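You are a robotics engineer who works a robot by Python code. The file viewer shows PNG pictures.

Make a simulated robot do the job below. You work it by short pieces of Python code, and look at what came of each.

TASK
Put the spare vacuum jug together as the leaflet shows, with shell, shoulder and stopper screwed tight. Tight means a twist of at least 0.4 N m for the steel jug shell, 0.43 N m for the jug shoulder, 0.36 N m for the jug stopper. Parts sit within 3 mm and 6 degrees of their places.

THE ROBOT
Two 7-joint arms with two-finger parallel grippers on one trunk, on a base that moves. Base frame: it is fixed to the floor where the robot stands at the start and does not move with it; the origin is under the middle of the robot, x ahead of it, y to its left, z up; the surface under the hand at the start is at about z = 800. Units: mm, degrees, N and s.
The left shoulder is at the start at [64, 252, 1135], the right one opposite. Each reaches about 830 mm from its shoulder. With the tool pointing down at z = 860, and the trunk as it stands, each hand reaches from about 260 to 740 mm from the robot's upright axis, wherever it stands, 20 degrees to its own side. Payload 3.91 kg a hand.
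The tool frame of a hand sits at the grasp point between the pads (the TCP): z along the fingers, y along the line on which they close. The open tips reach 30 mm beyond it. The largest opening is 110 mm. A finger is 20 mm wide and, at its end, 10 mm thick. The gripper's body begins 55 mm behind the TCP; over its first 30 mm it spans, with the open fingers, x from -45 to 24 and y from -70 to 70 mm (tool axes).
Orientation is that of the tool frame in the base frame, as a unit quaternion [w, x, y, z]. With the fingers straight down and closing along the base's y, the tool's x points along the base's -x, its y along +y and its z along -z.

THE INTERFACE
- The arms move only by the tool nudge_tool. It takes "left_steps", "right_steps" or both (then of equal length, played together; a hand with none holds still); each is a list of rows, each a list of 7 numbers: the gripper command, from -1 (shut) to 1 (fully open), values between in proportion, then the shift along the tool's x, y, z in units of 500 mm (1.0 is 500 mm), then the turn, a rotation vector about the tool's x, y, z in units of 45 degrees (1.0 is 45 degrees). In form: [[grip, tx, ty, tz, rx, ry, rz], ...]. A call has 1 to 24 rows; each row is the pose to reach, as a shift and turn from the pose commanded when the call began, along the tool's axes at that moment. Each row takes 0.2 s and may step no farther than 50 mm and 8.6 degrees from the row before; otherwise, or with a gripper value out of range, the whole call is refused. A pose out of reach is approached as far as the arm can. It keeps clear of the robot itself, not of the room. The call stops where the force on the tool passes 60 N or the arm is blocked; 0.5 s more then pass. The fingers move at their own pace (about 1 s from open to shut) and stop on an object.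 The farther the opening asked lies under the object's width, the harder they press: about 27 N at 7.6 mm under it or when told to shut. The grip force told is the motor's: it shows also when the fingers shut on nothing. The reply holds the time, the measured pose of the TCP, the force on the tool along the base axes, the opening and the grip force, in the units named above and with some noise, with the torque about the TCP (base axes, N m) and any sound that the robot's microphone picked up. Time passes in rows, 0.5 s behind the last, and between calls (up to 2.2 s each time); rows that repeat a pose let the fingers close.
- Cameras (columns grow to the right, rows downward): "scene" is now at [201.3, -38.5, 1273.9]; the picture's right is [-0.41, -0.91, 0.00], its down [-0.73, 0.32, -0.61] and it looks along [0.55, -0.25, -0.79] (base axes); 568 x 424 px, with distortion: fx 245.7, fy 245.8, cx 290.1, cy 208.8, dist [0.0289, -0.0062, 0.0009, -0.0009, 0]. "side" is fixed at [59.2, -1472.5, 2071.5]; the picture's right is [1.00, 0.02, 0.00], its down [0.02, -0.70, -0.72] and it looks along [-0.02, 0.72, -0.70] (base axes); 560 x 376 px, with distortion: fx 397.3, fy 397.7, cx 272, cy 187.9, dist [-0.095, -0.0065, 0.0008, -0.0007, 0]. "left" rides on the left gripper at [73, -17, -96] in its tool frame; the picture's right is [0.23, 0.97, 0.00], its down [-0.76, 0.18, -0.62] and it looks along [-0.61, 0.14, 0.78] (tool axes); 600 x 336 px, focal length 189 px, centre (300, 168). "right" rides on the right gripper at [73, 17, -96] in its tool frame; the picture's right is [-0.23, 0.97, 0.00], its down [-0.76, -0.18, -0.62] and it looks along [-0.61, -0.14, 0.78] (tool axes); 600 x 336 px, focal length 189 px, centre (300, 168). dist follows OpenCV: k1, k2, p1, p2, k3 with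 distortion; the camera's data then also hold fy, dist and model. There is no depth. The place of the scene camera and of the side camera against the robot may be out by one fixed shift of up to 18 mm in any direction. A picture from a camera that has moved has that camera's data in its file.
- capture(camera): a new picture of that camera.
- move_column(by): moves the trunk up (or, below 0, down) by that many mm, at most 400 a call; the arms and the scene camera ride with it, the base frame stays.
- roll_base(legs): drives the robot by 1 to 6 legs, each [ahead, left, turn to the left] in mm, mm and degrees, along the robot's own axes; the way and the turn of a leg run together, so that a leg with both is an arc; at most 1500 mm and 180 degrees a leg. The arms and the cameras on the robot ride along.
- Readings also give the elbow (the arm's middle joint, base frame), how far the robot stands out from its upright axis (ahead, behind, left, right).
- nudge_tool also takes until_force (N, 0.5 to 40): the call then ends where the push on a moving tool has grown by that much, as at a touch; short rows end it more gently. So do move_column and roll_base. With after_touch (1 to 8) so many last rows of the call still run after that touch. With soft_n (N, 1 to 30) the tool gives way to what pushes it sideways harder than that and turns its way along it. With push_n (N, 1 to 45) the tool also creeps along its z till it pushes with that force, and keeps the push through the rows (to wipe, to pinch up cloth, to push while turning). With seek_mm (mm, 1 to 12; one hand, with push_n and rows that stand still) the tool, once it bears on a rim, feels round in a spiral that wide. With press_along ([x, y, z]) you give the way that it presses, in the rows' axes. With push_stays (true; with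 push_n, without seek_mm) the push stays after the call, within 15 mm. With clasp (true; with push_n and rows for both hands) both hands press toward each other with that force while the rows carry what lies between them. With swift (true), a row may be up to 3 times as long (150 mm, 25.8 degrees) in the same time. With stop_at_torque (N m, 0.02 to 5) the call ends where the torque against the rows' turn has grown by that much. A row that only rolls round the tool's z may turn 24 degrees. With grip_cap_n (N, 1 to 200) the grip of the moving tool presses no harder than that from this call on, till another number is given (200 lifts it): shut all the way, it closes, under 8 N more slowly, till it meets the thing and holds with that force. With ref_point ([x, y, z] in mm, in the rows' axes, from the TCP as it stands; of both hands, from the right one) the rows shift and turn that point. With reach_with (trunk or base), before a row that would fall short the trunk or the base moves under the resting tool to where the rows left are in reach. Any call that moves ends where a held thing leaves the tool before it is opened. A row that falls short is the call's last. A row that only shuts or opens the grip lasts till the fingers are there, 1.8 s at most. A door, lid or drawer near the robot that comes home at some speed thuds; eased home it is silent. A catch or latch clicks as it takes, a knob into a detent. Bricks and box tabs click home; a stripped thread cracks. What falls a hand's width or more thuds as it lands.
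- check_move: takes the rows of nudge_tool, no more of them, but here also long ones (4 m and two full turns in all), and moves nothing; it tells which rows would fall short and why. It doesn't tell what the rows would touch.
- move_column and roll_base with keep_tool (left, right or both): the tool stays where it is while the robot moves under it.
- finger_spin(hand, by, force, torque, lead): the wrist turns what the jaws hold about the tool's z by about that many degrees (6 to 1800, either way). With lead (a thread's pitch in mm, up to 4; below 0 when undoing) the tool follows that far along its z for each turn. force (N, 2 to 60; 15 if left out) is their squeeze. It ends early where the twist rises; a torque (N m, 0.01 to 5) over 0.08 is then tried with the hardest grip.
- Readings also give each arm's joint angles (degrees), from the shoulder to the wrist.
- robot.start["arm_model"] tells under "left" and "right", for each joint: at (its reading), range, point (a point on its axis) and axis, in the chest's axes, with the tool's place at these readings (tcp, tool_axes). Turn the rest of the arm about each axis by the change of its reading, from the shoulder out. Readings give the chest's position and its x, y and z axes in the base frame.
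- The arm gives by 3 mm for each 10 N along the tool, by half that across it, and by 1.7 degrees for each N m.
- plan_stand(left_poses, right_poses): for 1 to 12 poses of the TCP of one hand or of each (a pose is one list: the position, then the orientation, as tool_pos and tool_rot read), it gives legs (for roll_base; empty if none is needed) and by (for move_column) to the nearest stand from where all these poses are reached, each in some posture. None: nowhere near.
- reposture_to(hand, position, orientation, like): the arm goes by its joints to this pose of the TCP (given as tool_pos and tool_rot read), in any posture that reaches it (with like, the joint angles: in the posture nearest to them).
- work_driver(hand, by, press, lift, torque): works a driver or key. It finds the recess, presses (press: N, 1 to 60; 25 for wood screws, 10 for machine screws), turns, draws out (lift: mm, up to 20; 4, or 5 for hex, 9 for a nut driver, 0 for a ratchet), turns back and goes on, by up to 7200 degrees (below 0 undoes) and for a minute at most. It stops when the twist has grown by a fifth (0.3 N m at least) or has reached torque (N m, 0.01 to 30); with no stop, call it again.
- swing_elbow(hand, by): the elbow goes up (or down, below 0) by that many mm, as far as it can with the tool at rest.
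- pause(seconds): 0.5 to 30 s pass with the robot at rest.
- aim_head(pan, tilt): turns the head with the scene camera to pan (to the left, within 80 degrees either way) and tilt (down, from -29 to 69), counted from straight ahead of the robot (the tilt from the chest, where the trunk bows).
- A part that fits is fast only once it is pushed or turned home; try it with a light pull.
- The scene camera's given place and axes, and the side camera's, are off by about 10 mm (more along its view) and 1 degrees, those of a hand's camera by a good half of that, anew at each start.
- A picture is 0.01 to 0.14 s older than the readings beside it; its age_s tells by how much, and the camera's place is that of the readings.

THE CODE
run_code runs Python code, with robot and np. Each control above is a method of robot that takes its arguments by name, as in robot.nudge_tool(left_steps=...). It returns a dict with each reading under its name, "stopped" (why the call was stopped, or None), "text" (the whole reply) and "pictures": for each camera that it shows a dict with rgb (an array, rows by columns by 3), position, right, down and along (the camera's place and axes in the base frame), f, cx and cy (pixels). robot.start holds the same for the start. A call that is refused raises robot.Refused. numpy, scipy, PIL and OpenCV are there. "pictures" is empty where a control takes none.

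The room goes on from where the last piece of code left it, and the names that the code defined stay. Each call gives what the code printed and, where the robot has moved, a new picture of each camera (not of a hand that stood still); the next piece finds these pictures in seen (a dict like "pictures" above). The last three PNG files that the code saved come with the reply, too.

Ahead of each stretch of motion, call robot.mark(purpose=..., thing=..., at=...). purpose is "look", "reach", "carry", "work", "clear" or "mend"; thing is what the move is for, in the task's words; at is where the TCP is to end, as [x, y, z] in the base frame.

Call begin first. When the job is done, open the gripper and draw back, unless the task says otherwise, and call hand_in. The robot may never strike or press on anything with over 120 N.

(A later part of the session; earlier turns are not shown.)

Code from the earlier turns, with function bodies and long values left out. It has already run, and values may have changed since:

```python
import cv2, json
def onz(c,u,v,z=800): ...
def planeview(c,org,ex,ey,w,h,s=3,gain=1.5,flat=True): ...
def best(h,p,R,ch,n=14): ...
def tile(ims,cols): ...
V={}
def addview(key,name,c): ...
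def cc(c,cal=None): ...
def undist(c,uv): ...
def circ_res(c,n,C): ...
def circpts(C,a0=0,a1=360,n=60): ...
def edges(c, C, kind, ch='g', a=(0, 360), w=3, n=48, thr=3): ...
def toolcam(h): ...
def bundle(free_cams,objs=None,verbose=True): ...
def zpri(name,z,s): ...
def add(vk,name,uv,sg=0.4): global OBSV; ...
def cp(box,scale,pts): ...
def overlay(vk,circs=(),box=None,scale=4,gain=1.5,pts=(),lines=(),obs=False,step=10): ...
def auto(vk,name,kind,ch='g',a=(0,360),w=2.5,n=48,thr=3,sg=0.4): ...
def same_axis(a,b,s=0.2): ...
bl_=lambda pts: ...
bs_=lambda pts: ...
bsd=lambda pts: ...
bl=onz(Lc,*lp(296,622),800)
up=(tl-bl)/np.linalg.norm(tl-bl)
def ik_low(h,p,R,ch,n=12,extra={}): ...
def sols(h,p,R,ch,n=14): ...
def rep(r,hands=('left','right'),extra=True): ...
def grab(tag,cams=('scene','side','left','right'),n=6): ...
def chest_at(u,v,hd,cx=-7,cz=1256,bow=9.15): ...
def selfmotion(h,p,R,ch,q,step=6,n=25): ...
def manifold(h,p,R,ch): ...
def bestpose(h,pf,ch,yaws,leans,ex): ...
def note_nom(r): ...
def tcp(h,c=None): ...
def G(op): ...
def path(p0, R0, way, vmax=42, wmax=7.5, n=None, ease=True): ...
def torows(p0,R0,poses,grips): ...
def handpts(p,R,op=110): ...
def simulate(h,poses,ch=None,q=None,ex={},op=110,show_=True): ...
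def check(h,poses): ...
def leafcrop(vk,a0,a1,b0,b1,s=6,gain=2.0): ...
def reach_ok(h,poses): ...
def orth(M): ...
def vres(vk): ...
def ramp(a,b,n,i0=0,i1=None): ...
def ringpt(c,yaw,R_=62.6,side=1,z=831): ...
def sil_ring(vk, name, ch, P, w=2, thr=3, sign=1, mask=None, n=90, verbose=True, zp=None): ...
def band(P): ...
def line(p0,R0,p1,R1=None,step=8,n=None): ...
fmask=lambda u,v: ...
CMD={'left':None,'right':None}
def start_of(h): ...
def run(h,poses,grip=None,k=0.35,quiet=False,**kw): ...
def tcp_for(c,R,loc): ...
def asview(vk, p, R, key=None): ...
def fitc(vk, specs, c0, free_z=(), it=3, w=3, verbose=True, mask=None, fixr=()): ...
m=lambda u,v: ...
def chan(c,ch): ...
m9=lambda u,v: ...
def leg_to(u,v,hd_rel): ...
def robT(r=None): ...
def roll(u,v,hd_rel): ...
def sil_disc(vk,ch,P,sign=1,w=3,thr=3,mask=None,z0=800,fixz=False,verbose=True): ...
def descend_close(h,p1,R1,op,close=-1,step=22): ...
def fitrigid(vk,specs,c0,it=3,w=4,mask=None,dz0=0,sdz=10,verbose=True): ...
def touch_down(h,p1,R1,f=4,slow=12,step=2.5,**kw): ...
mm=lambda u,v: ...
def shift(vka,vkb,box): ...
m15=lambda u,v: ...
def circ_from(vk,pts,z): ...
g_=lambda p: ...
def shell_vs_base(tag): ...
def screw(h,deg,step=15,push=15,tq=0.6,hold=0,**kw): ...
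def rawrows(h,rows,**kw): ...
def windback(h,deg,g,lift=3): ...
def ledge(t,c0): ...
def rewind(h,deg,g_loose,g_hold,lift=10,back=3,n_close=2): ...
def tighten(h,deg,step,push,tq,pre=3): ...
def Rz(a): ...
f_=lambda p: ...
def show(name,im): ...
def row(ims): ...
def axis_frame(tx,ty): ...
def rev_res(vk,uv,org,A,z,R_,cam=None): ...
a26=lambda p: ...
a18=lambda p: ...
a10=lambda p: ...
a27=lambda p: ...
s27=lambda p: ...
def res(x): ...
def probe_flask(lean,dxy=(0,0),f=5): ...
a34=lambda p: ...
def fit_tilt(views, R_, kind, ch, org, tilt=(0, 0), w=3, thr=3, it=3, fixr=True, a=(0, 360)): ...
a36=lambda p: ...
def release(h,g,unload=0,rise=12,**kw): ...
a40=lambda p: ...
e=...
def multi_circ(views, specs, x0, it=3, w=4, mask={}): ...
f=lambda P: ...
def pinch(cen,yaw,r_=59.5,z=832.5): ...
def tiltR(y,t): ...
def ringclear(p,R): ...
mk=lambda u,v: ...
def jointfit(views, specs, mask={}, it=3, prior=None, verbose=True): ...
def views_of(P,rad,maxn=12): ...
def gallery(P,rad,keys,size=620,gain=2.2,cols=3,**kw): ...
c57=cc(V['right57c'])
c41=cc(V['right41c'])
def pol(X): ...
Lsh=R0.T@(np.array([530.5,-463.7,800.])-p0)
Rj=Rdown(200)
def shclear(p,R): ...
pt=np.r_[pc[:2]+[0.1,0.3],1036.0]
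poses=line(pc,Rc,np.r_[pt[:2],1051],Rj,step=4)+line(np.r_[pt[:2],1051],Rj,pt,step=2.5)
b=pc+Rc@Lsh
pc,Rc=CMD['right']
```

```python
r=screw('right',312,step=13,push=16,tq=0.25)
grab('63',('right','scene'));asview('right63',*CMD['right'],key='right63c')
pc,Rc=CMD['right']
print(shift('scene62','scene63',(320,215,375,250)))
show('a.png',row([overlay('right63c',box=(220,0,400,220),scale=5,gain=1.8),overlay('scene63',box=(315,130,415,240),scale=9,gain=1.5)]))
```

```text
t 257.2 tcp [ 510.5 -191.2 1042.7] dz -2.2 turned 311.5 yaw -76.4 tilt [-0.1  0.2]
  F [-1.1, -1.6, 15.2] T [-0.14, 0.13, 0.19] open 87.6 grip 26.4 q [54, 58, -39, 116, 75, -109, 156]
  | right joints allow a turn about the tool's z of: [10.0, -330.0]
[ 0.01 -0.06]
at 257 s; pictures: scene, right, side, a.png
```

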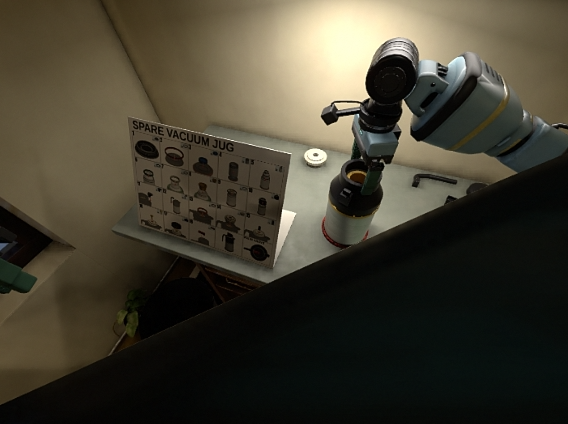

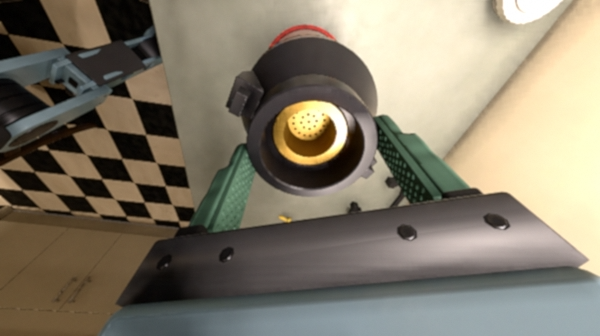

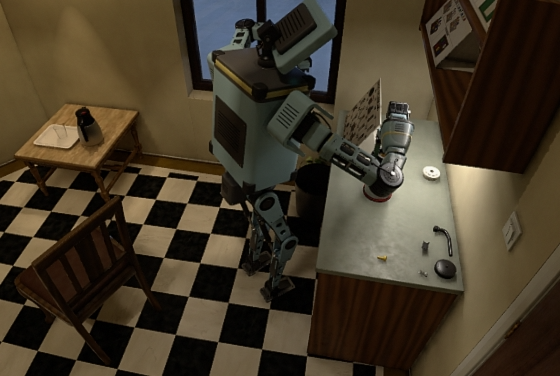

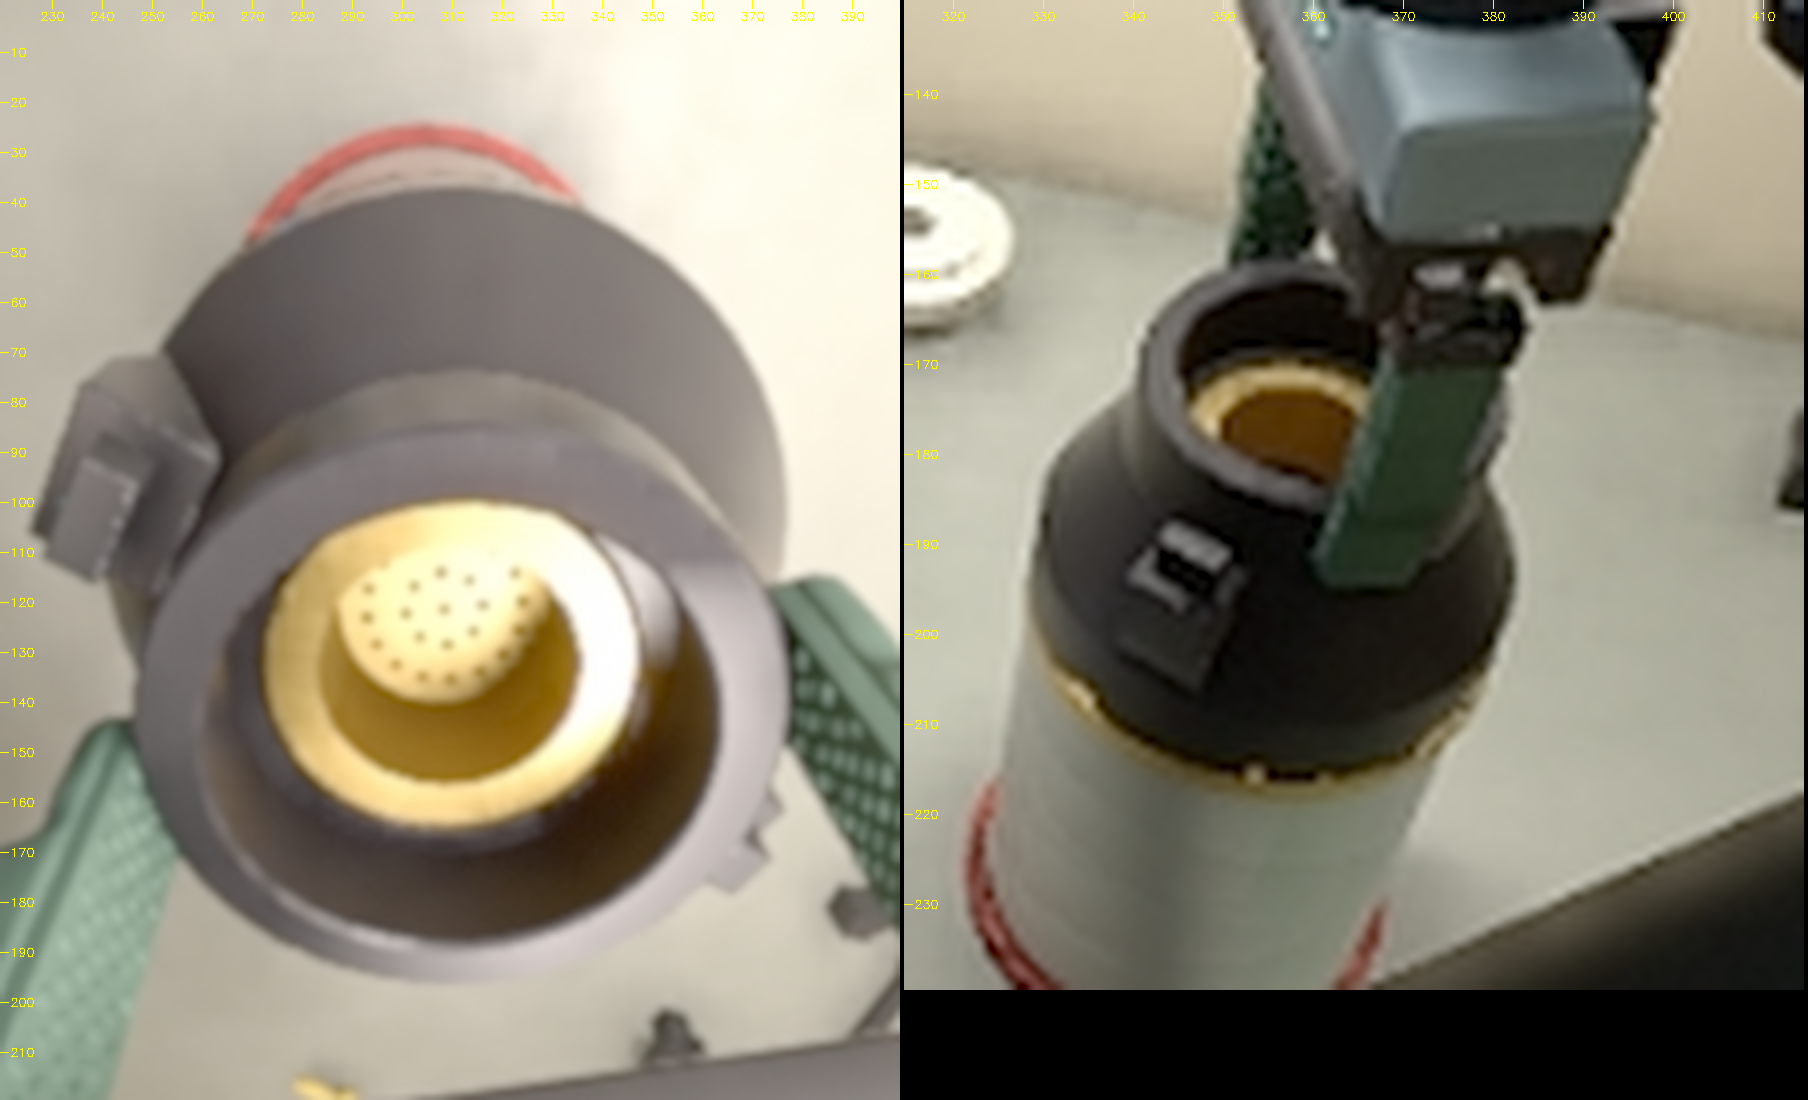

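```python
print([x[:2] for x in views_of([728,-402,810],18,14)])
show('a.png',gallery([730,-402,810],24,['right44c','right45c','right39c','right58c','right62c','right11c'],gain=2.4))
print([x[:2] for x in views_of([645,-505,810],18,14)])
show('b.png',gallery([645,-505,812],24,['right57c','right58c','right11c','right62c','right44c','right41c'],gain=2.4))
show('c.png',overlay('left2',box=(105,15,320,140),scale=8,gain=2.4))
```

```text
[(147, 'right45c'), (169, 'right44c'), (209, 'right39c'), (301, 'right20c'), (303, 'right22c'), (304, 'right58c'), (310, 'right18c'), (310, 'right19c'), (322, 'right57c'), (335, 'right21'), (352, 'right11c'), (428, 'right34c'), (428, 'right35c'), (428, 'right36c')]
[(218, 'right58c'), (242, 'right57c'), (249, 'right11c'), (284, 'right13c'), (284, 'right14c'), (294, 'right12c'), (304, 'right15c'), (359, 'right20c'), (362, 'right22c'), (368, 'right18c'), (368, 'right19c'), (387, 'right21'), (436, 'right34c'), (436, 'right36c')]
at 257 s; pictures: a.png, b.png, c.png
```

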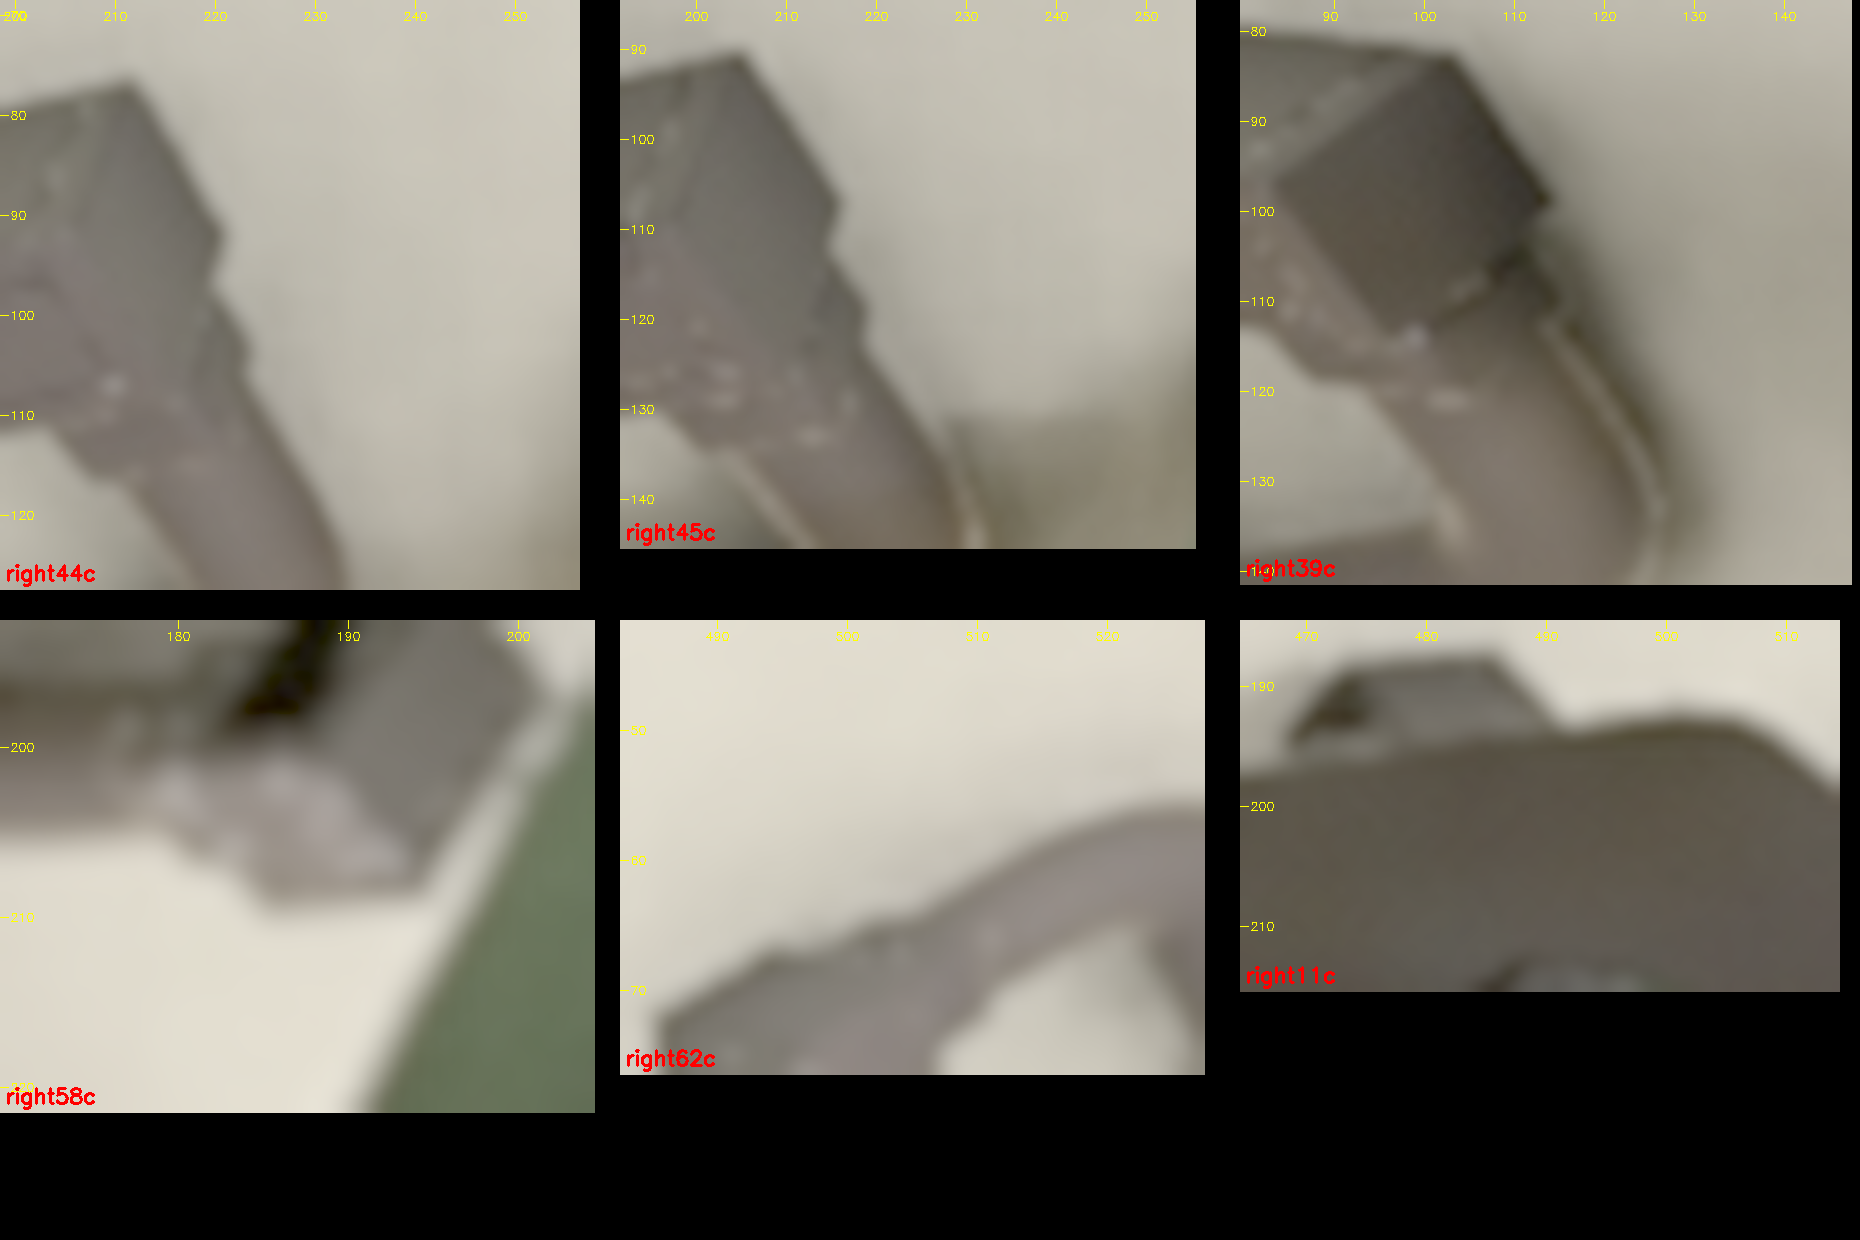

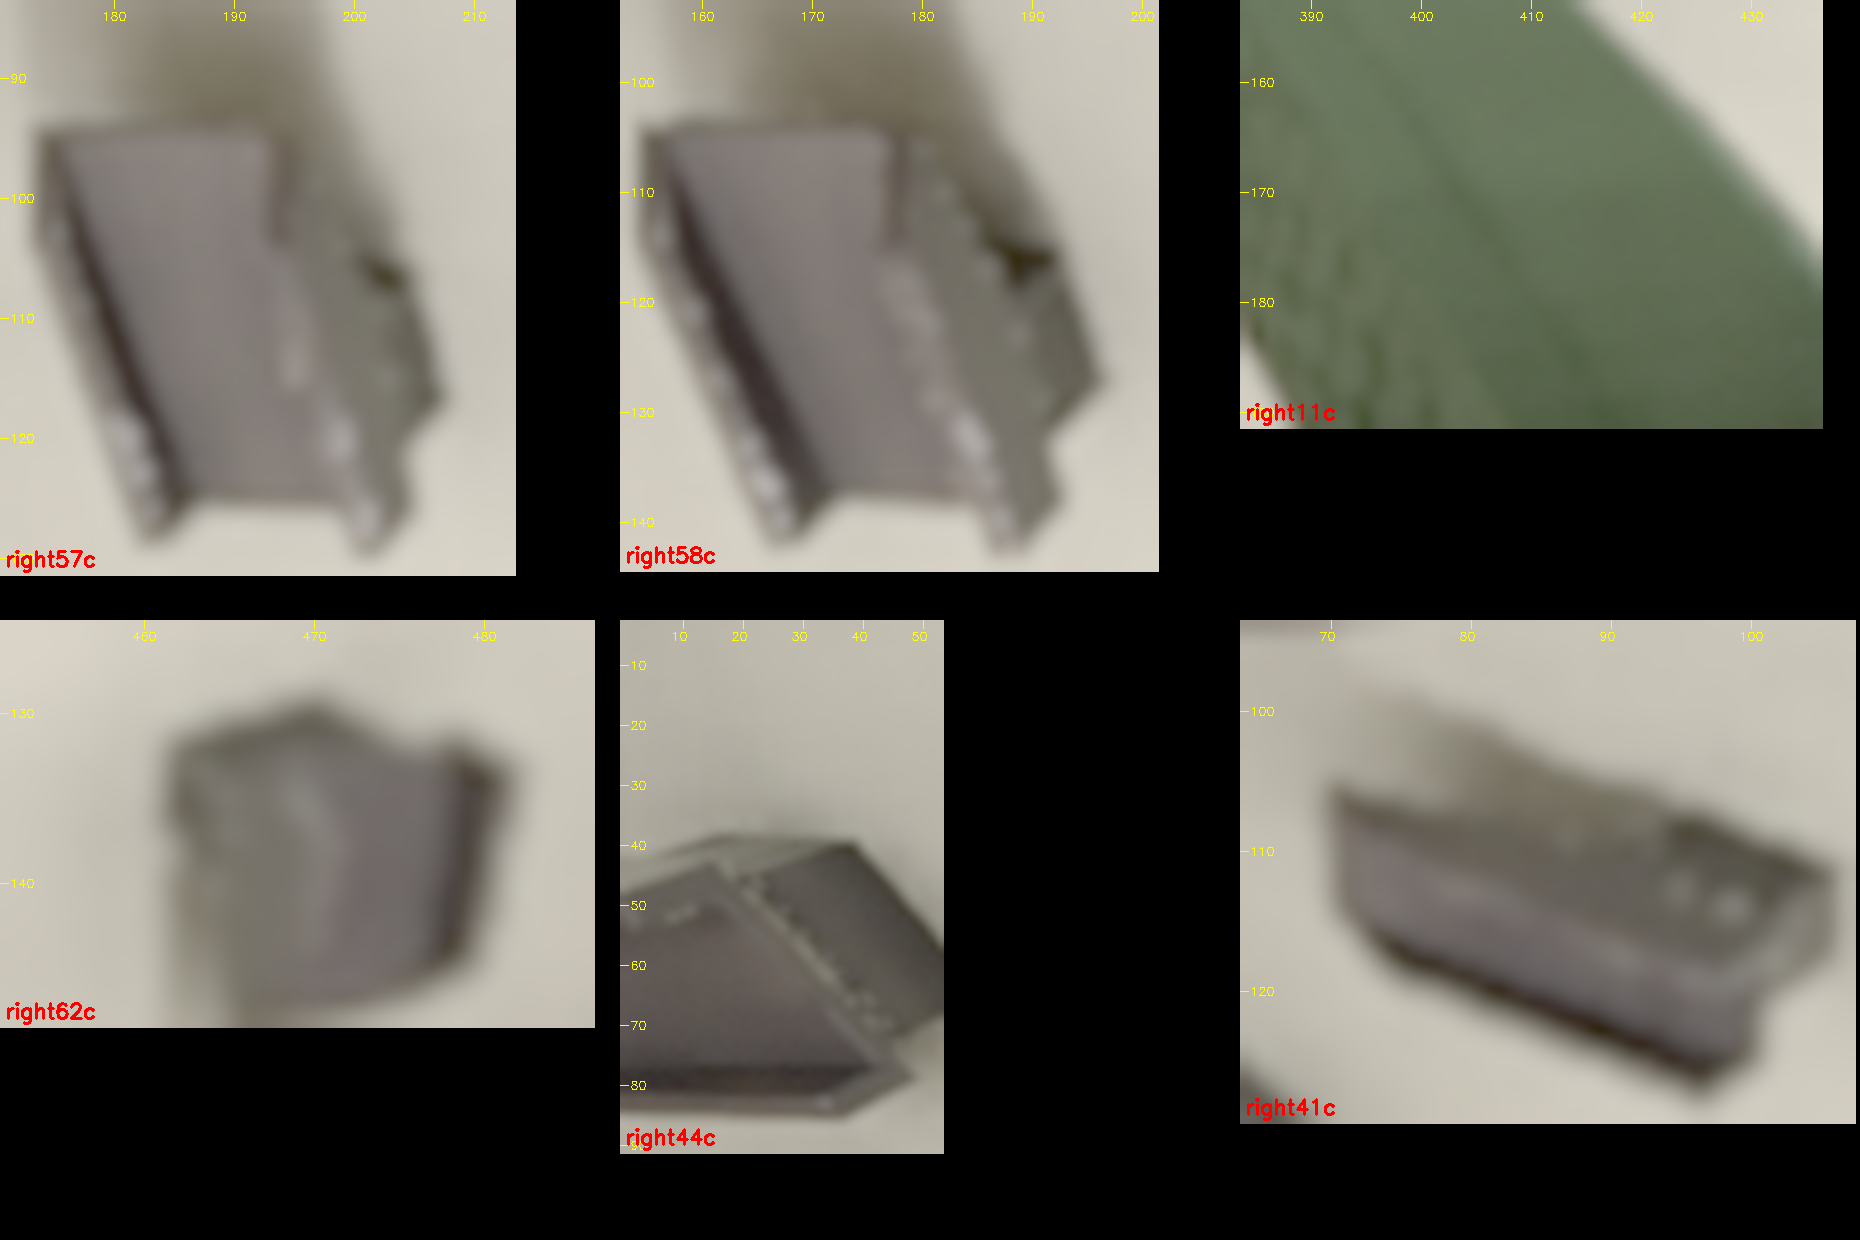

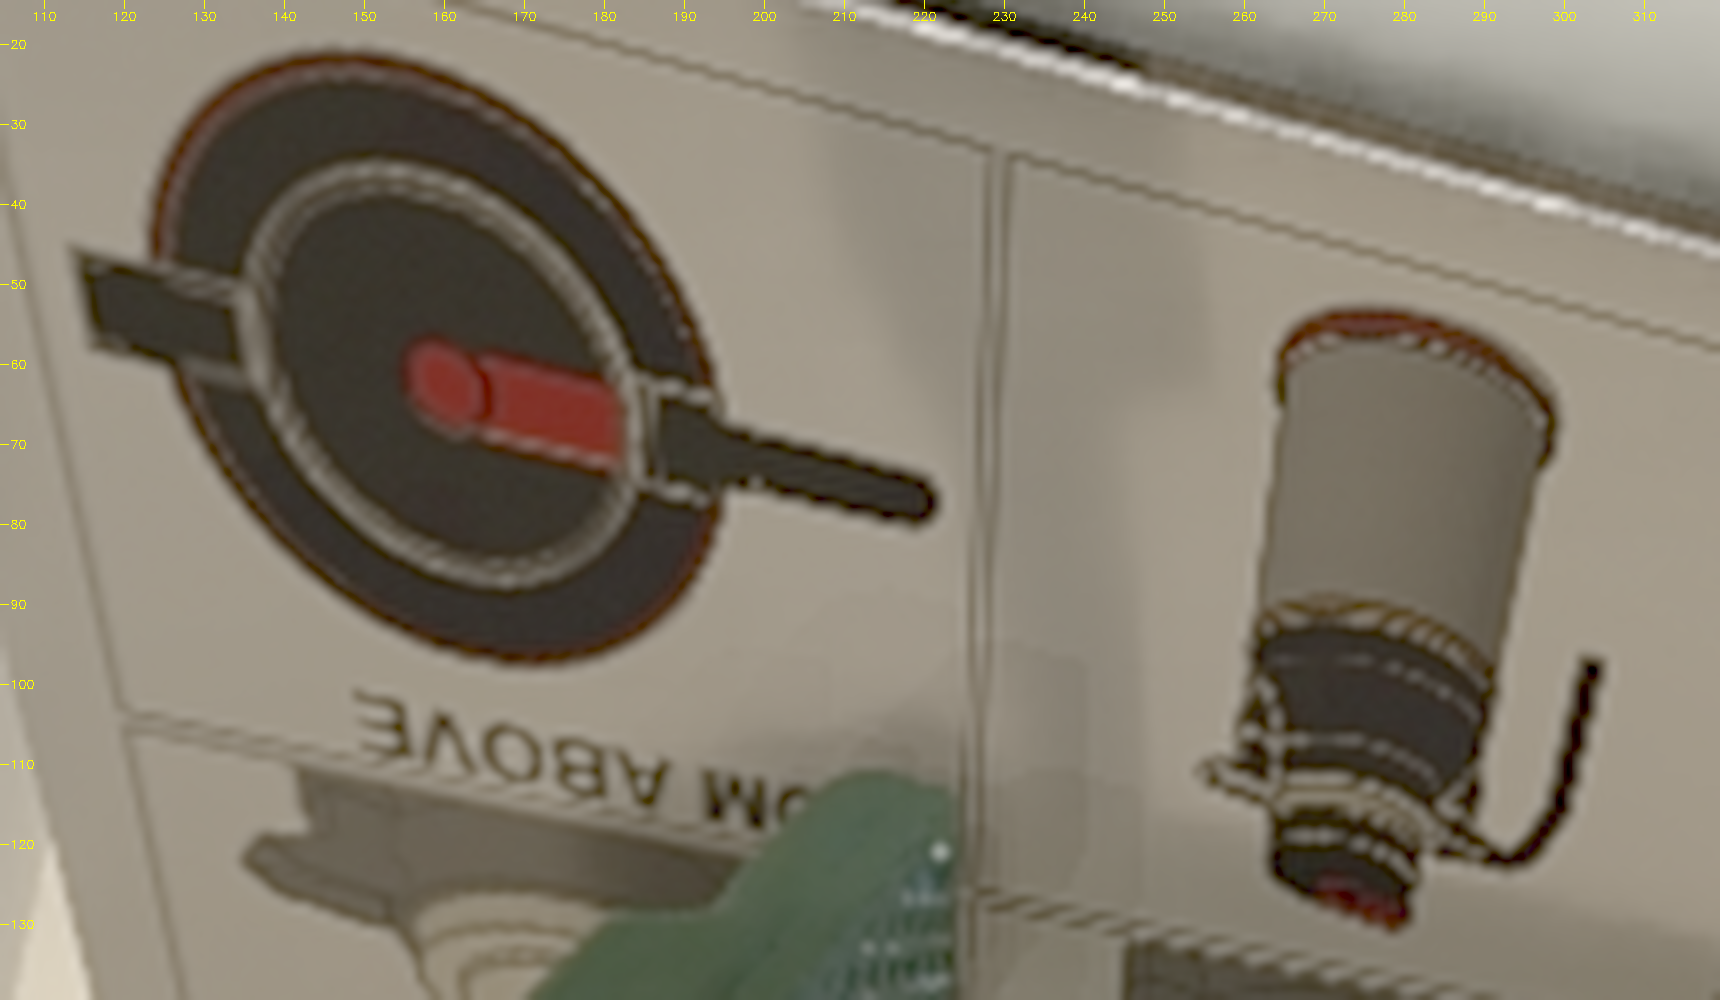

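```python
print(bl,e,up)
def P3(c,uv,z): return onz(c,uv[0],uv[1],z)
for nm,uv,z in [('lug out -x',(118,58),850),('lug out +x',(121,75),850),('lug in -x',(98,52),850),('peg out -x',(106,63.5),862.5),('peg out +x',(109,73),862.5),('peg in -x',(99,61),862.5),('peg base out -x',(113,61.5),850),('peg base in -x',(106,59),850)]:
    X=P3(c41,uv,z);print(nm,X.round(1),pol(X))
ims=[]
for vk in ('left2','left1','left3'):
    try: ims.append(planeview(cc(V[vk]),bl+e*0+up*0,e,up,424,150,4.4,2.2))
    except Exception as ex: print(ex)
show('a.png',np.vstack(ims))
```

```text
[434.25062752 403.17549667 800.        ] [-1.84698549e-01 -9.82795133e-01 -4.15246261e-04] [ 0.49233585 -0.09289127  0.86543436]
lug out -x [ 533.3 -398.3  850. ] r 65.8 az 87.5 z 850.0
lug out +x [ 552.6 -402.7  850. ] r 65.2 az 70.2 z 850.0
lug in -x [ 531.3 -416.5  850. ] r 47.5 az 89.1 z 850.0
peg out -x [ 536.5 -403.8  862.5] r 60.6 az 84.3 z 862.5
peg out +x [ 546.6 -405.1  862.5] r 61.1 az 74.7 z 862.5
peg in -x [ 535.3 -409.7  862.5] r 54.6 az 85.0 z 862.5
peg base out -x [ 538.4 -405.2  850. ] r 59.4 az 82.4 z 850.0
peg base in -x [ 537.2 -411.5  850. ] r 53.0 az 82.8 z 850.0
at 257 s; pictures: a.png
```

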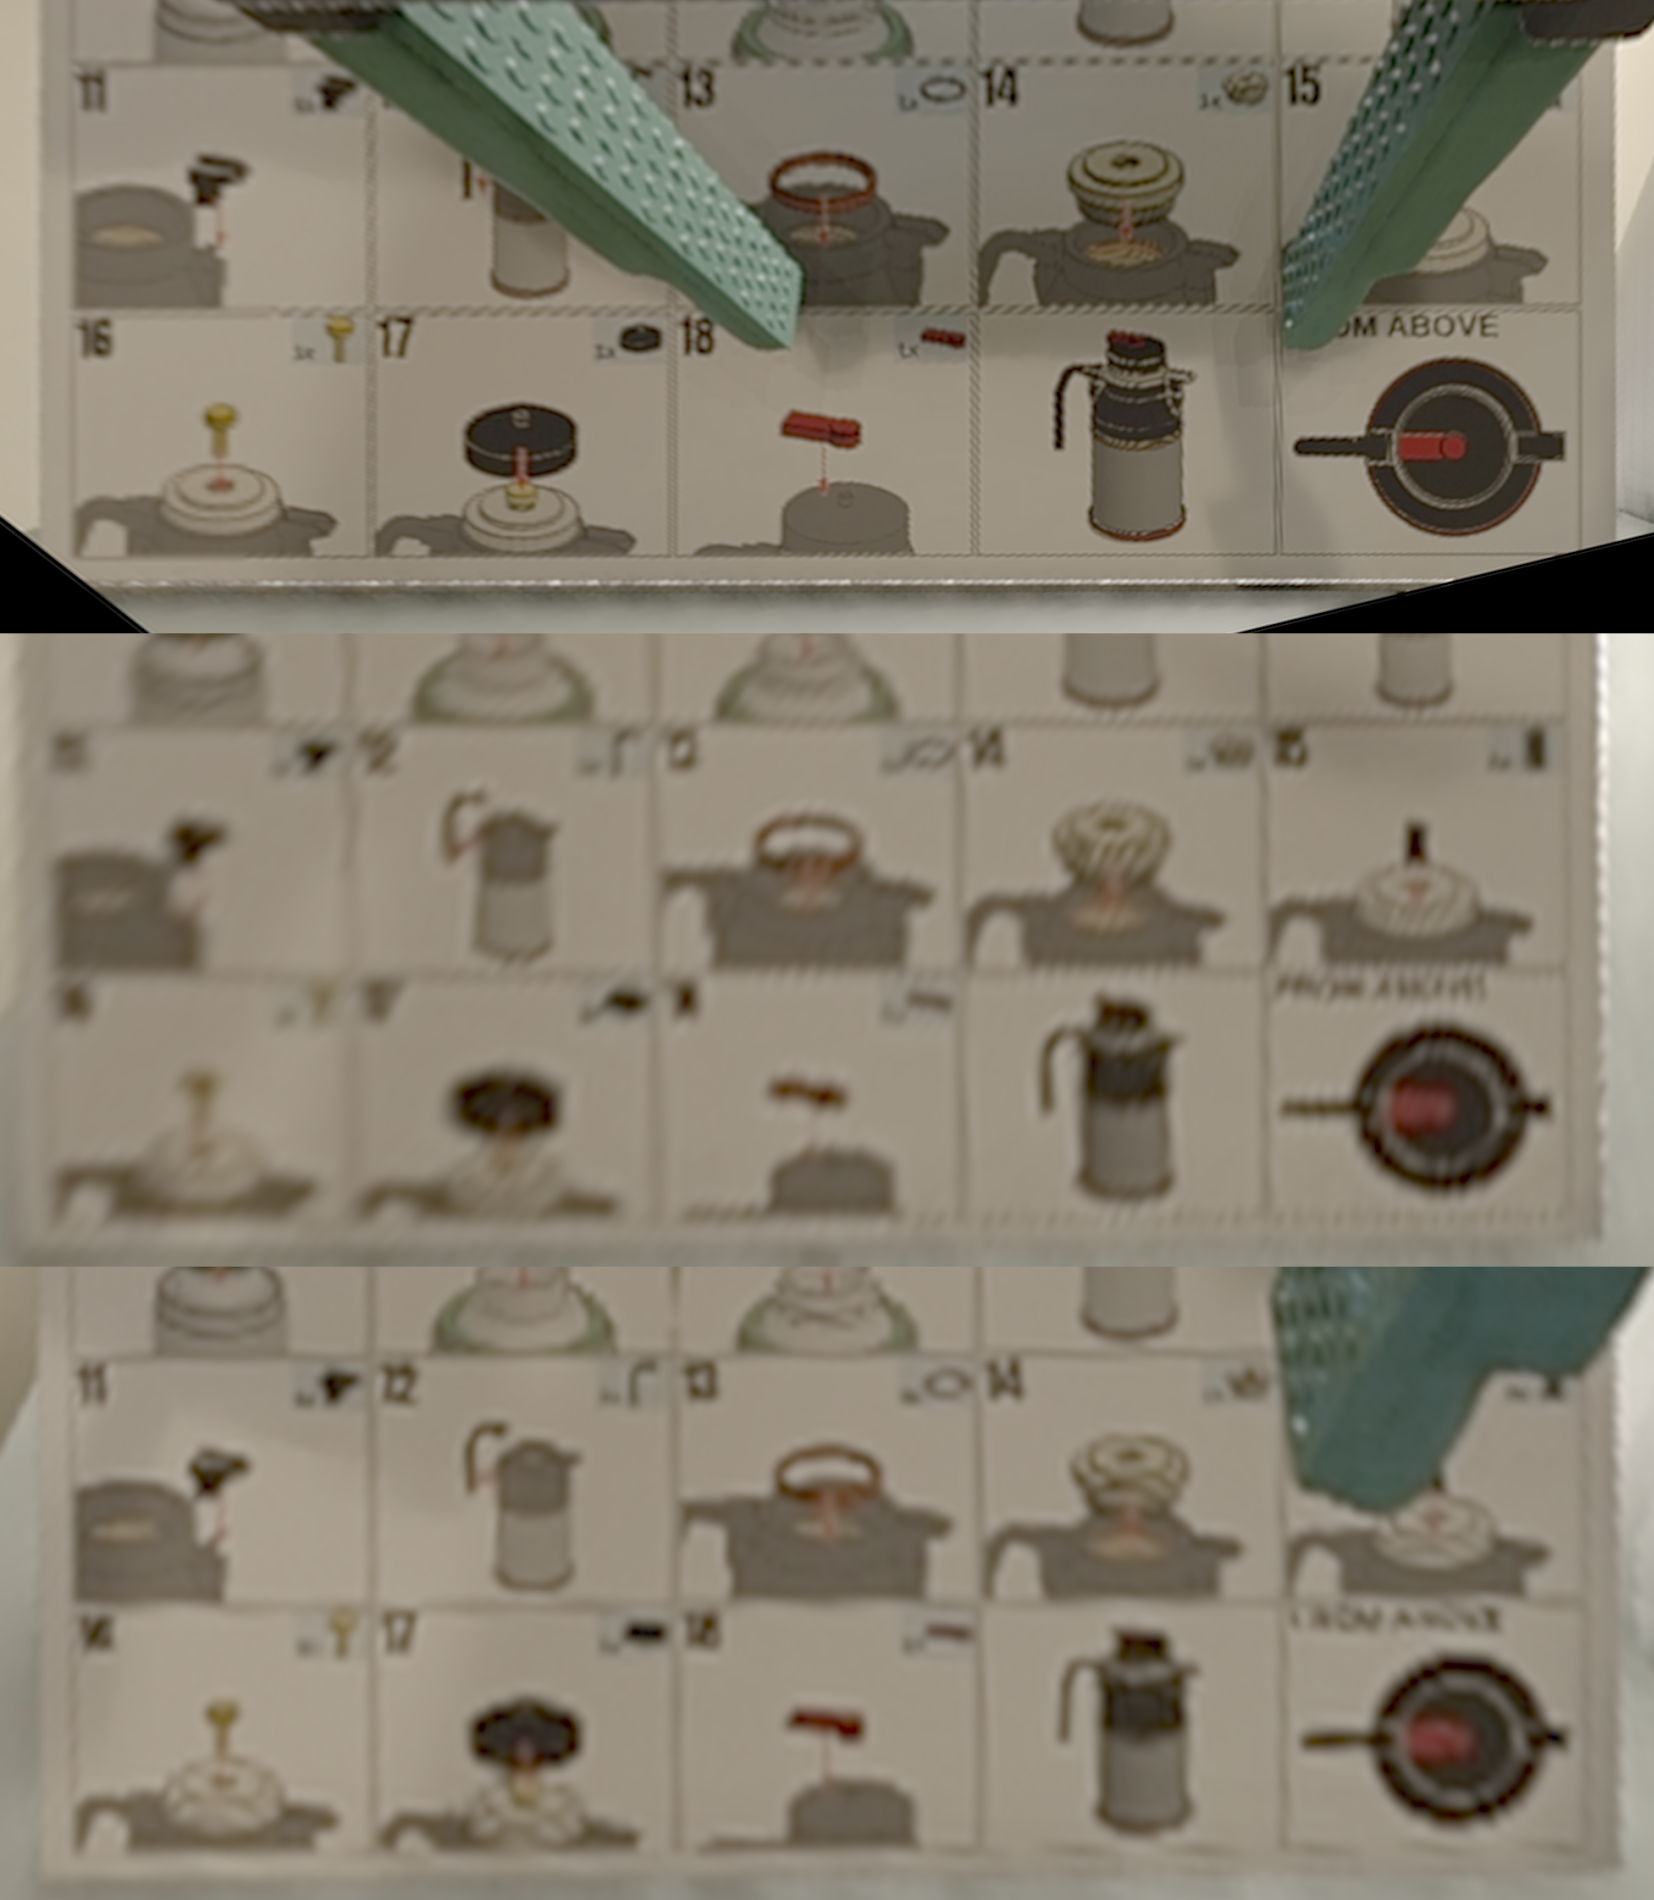

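```python
c44=cc(V['right44c']);c45=cc(V['right45c']);c39=cc(V['right39c']);c58=cc(V['right58c']);c62=cc(V['right62c'])
for nm,uv in [('spout blk a',(16,38.5)),('spout blk b',(38.3,39.7)),('spout blk c',(60.5,64.5))]: print(nm,P3(c44,uv,800).round(1))
for nm,uv in [('spout57 blk',(204.5,105.5)),('spout57 blk',(207.7,116.7))]: print(nm,P3(c57,uv,800).round(1))
show('a.png',row([overlay('right44c',box=(178,68,240,135),scale=14,gain=2.6),overlay('right45c',box=(168,82,236,155),scale=13,gain=2.6)]))
def stretch(vk,box,s,lo=0,hi=90):
    c=V[vk];im=c.get('rgbf',c['rgb']).astype(np.float32)[box[1]:box[3],box[0]:box[2]]
    im=cv2.resize(im,None,fx=s,fy=s,interpolation=cv2.INTER_CUBIC);im=(255*np.clip((im-lo)/(hi-lo),0,1)**.75).astype(np.uint8).copy()
    for u in range(-(-box[0]//10)*10,box[2],10): cv2.putText(im,str(u),(int((u-box[0]+.5)*s)-12,22),0,.45,(255,0,0),1);cv2.line(im,(int((u-box[0]+.5)*s),0),(int((u-box[0]+.5)*s),8),(255,0,0),1)
    for v in range(-(-box[1]//10)*10,box[3],10): cv2.putText(im,str(v),(10,int((v-box[1]+.5)*s)+4),0,.45,(255,0,0),1);cv2.line(im,(0,int((v-box[1]+.5)*s)),(8,int((v-box[1]+.5)*s)),(255,0,0),1)
    return im
show('b.png',row([stretch('right44c',(178,68,240,135),14,15,70),stretch('right39c',(50,72,130,150),12,5,70)]))
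show('c.png',row([stretch('right58c',(165,180,210,215),18,0,110),stretch('right62c',(480,52,545,122),11,10,110)]))
```

```text
spout blk a [ 642.5 -498.9  800. ]
spout blk b [ 648.3 -487.4  800. ]
spout blk c [ 662.1 -493.3  800. ]
spout57 blk [ 637.2 -502.3  800. ]
spout57 blk [ 642.6 -490.4  800. ]
at 257 s; pictures: a.png, b.png, c.png
```

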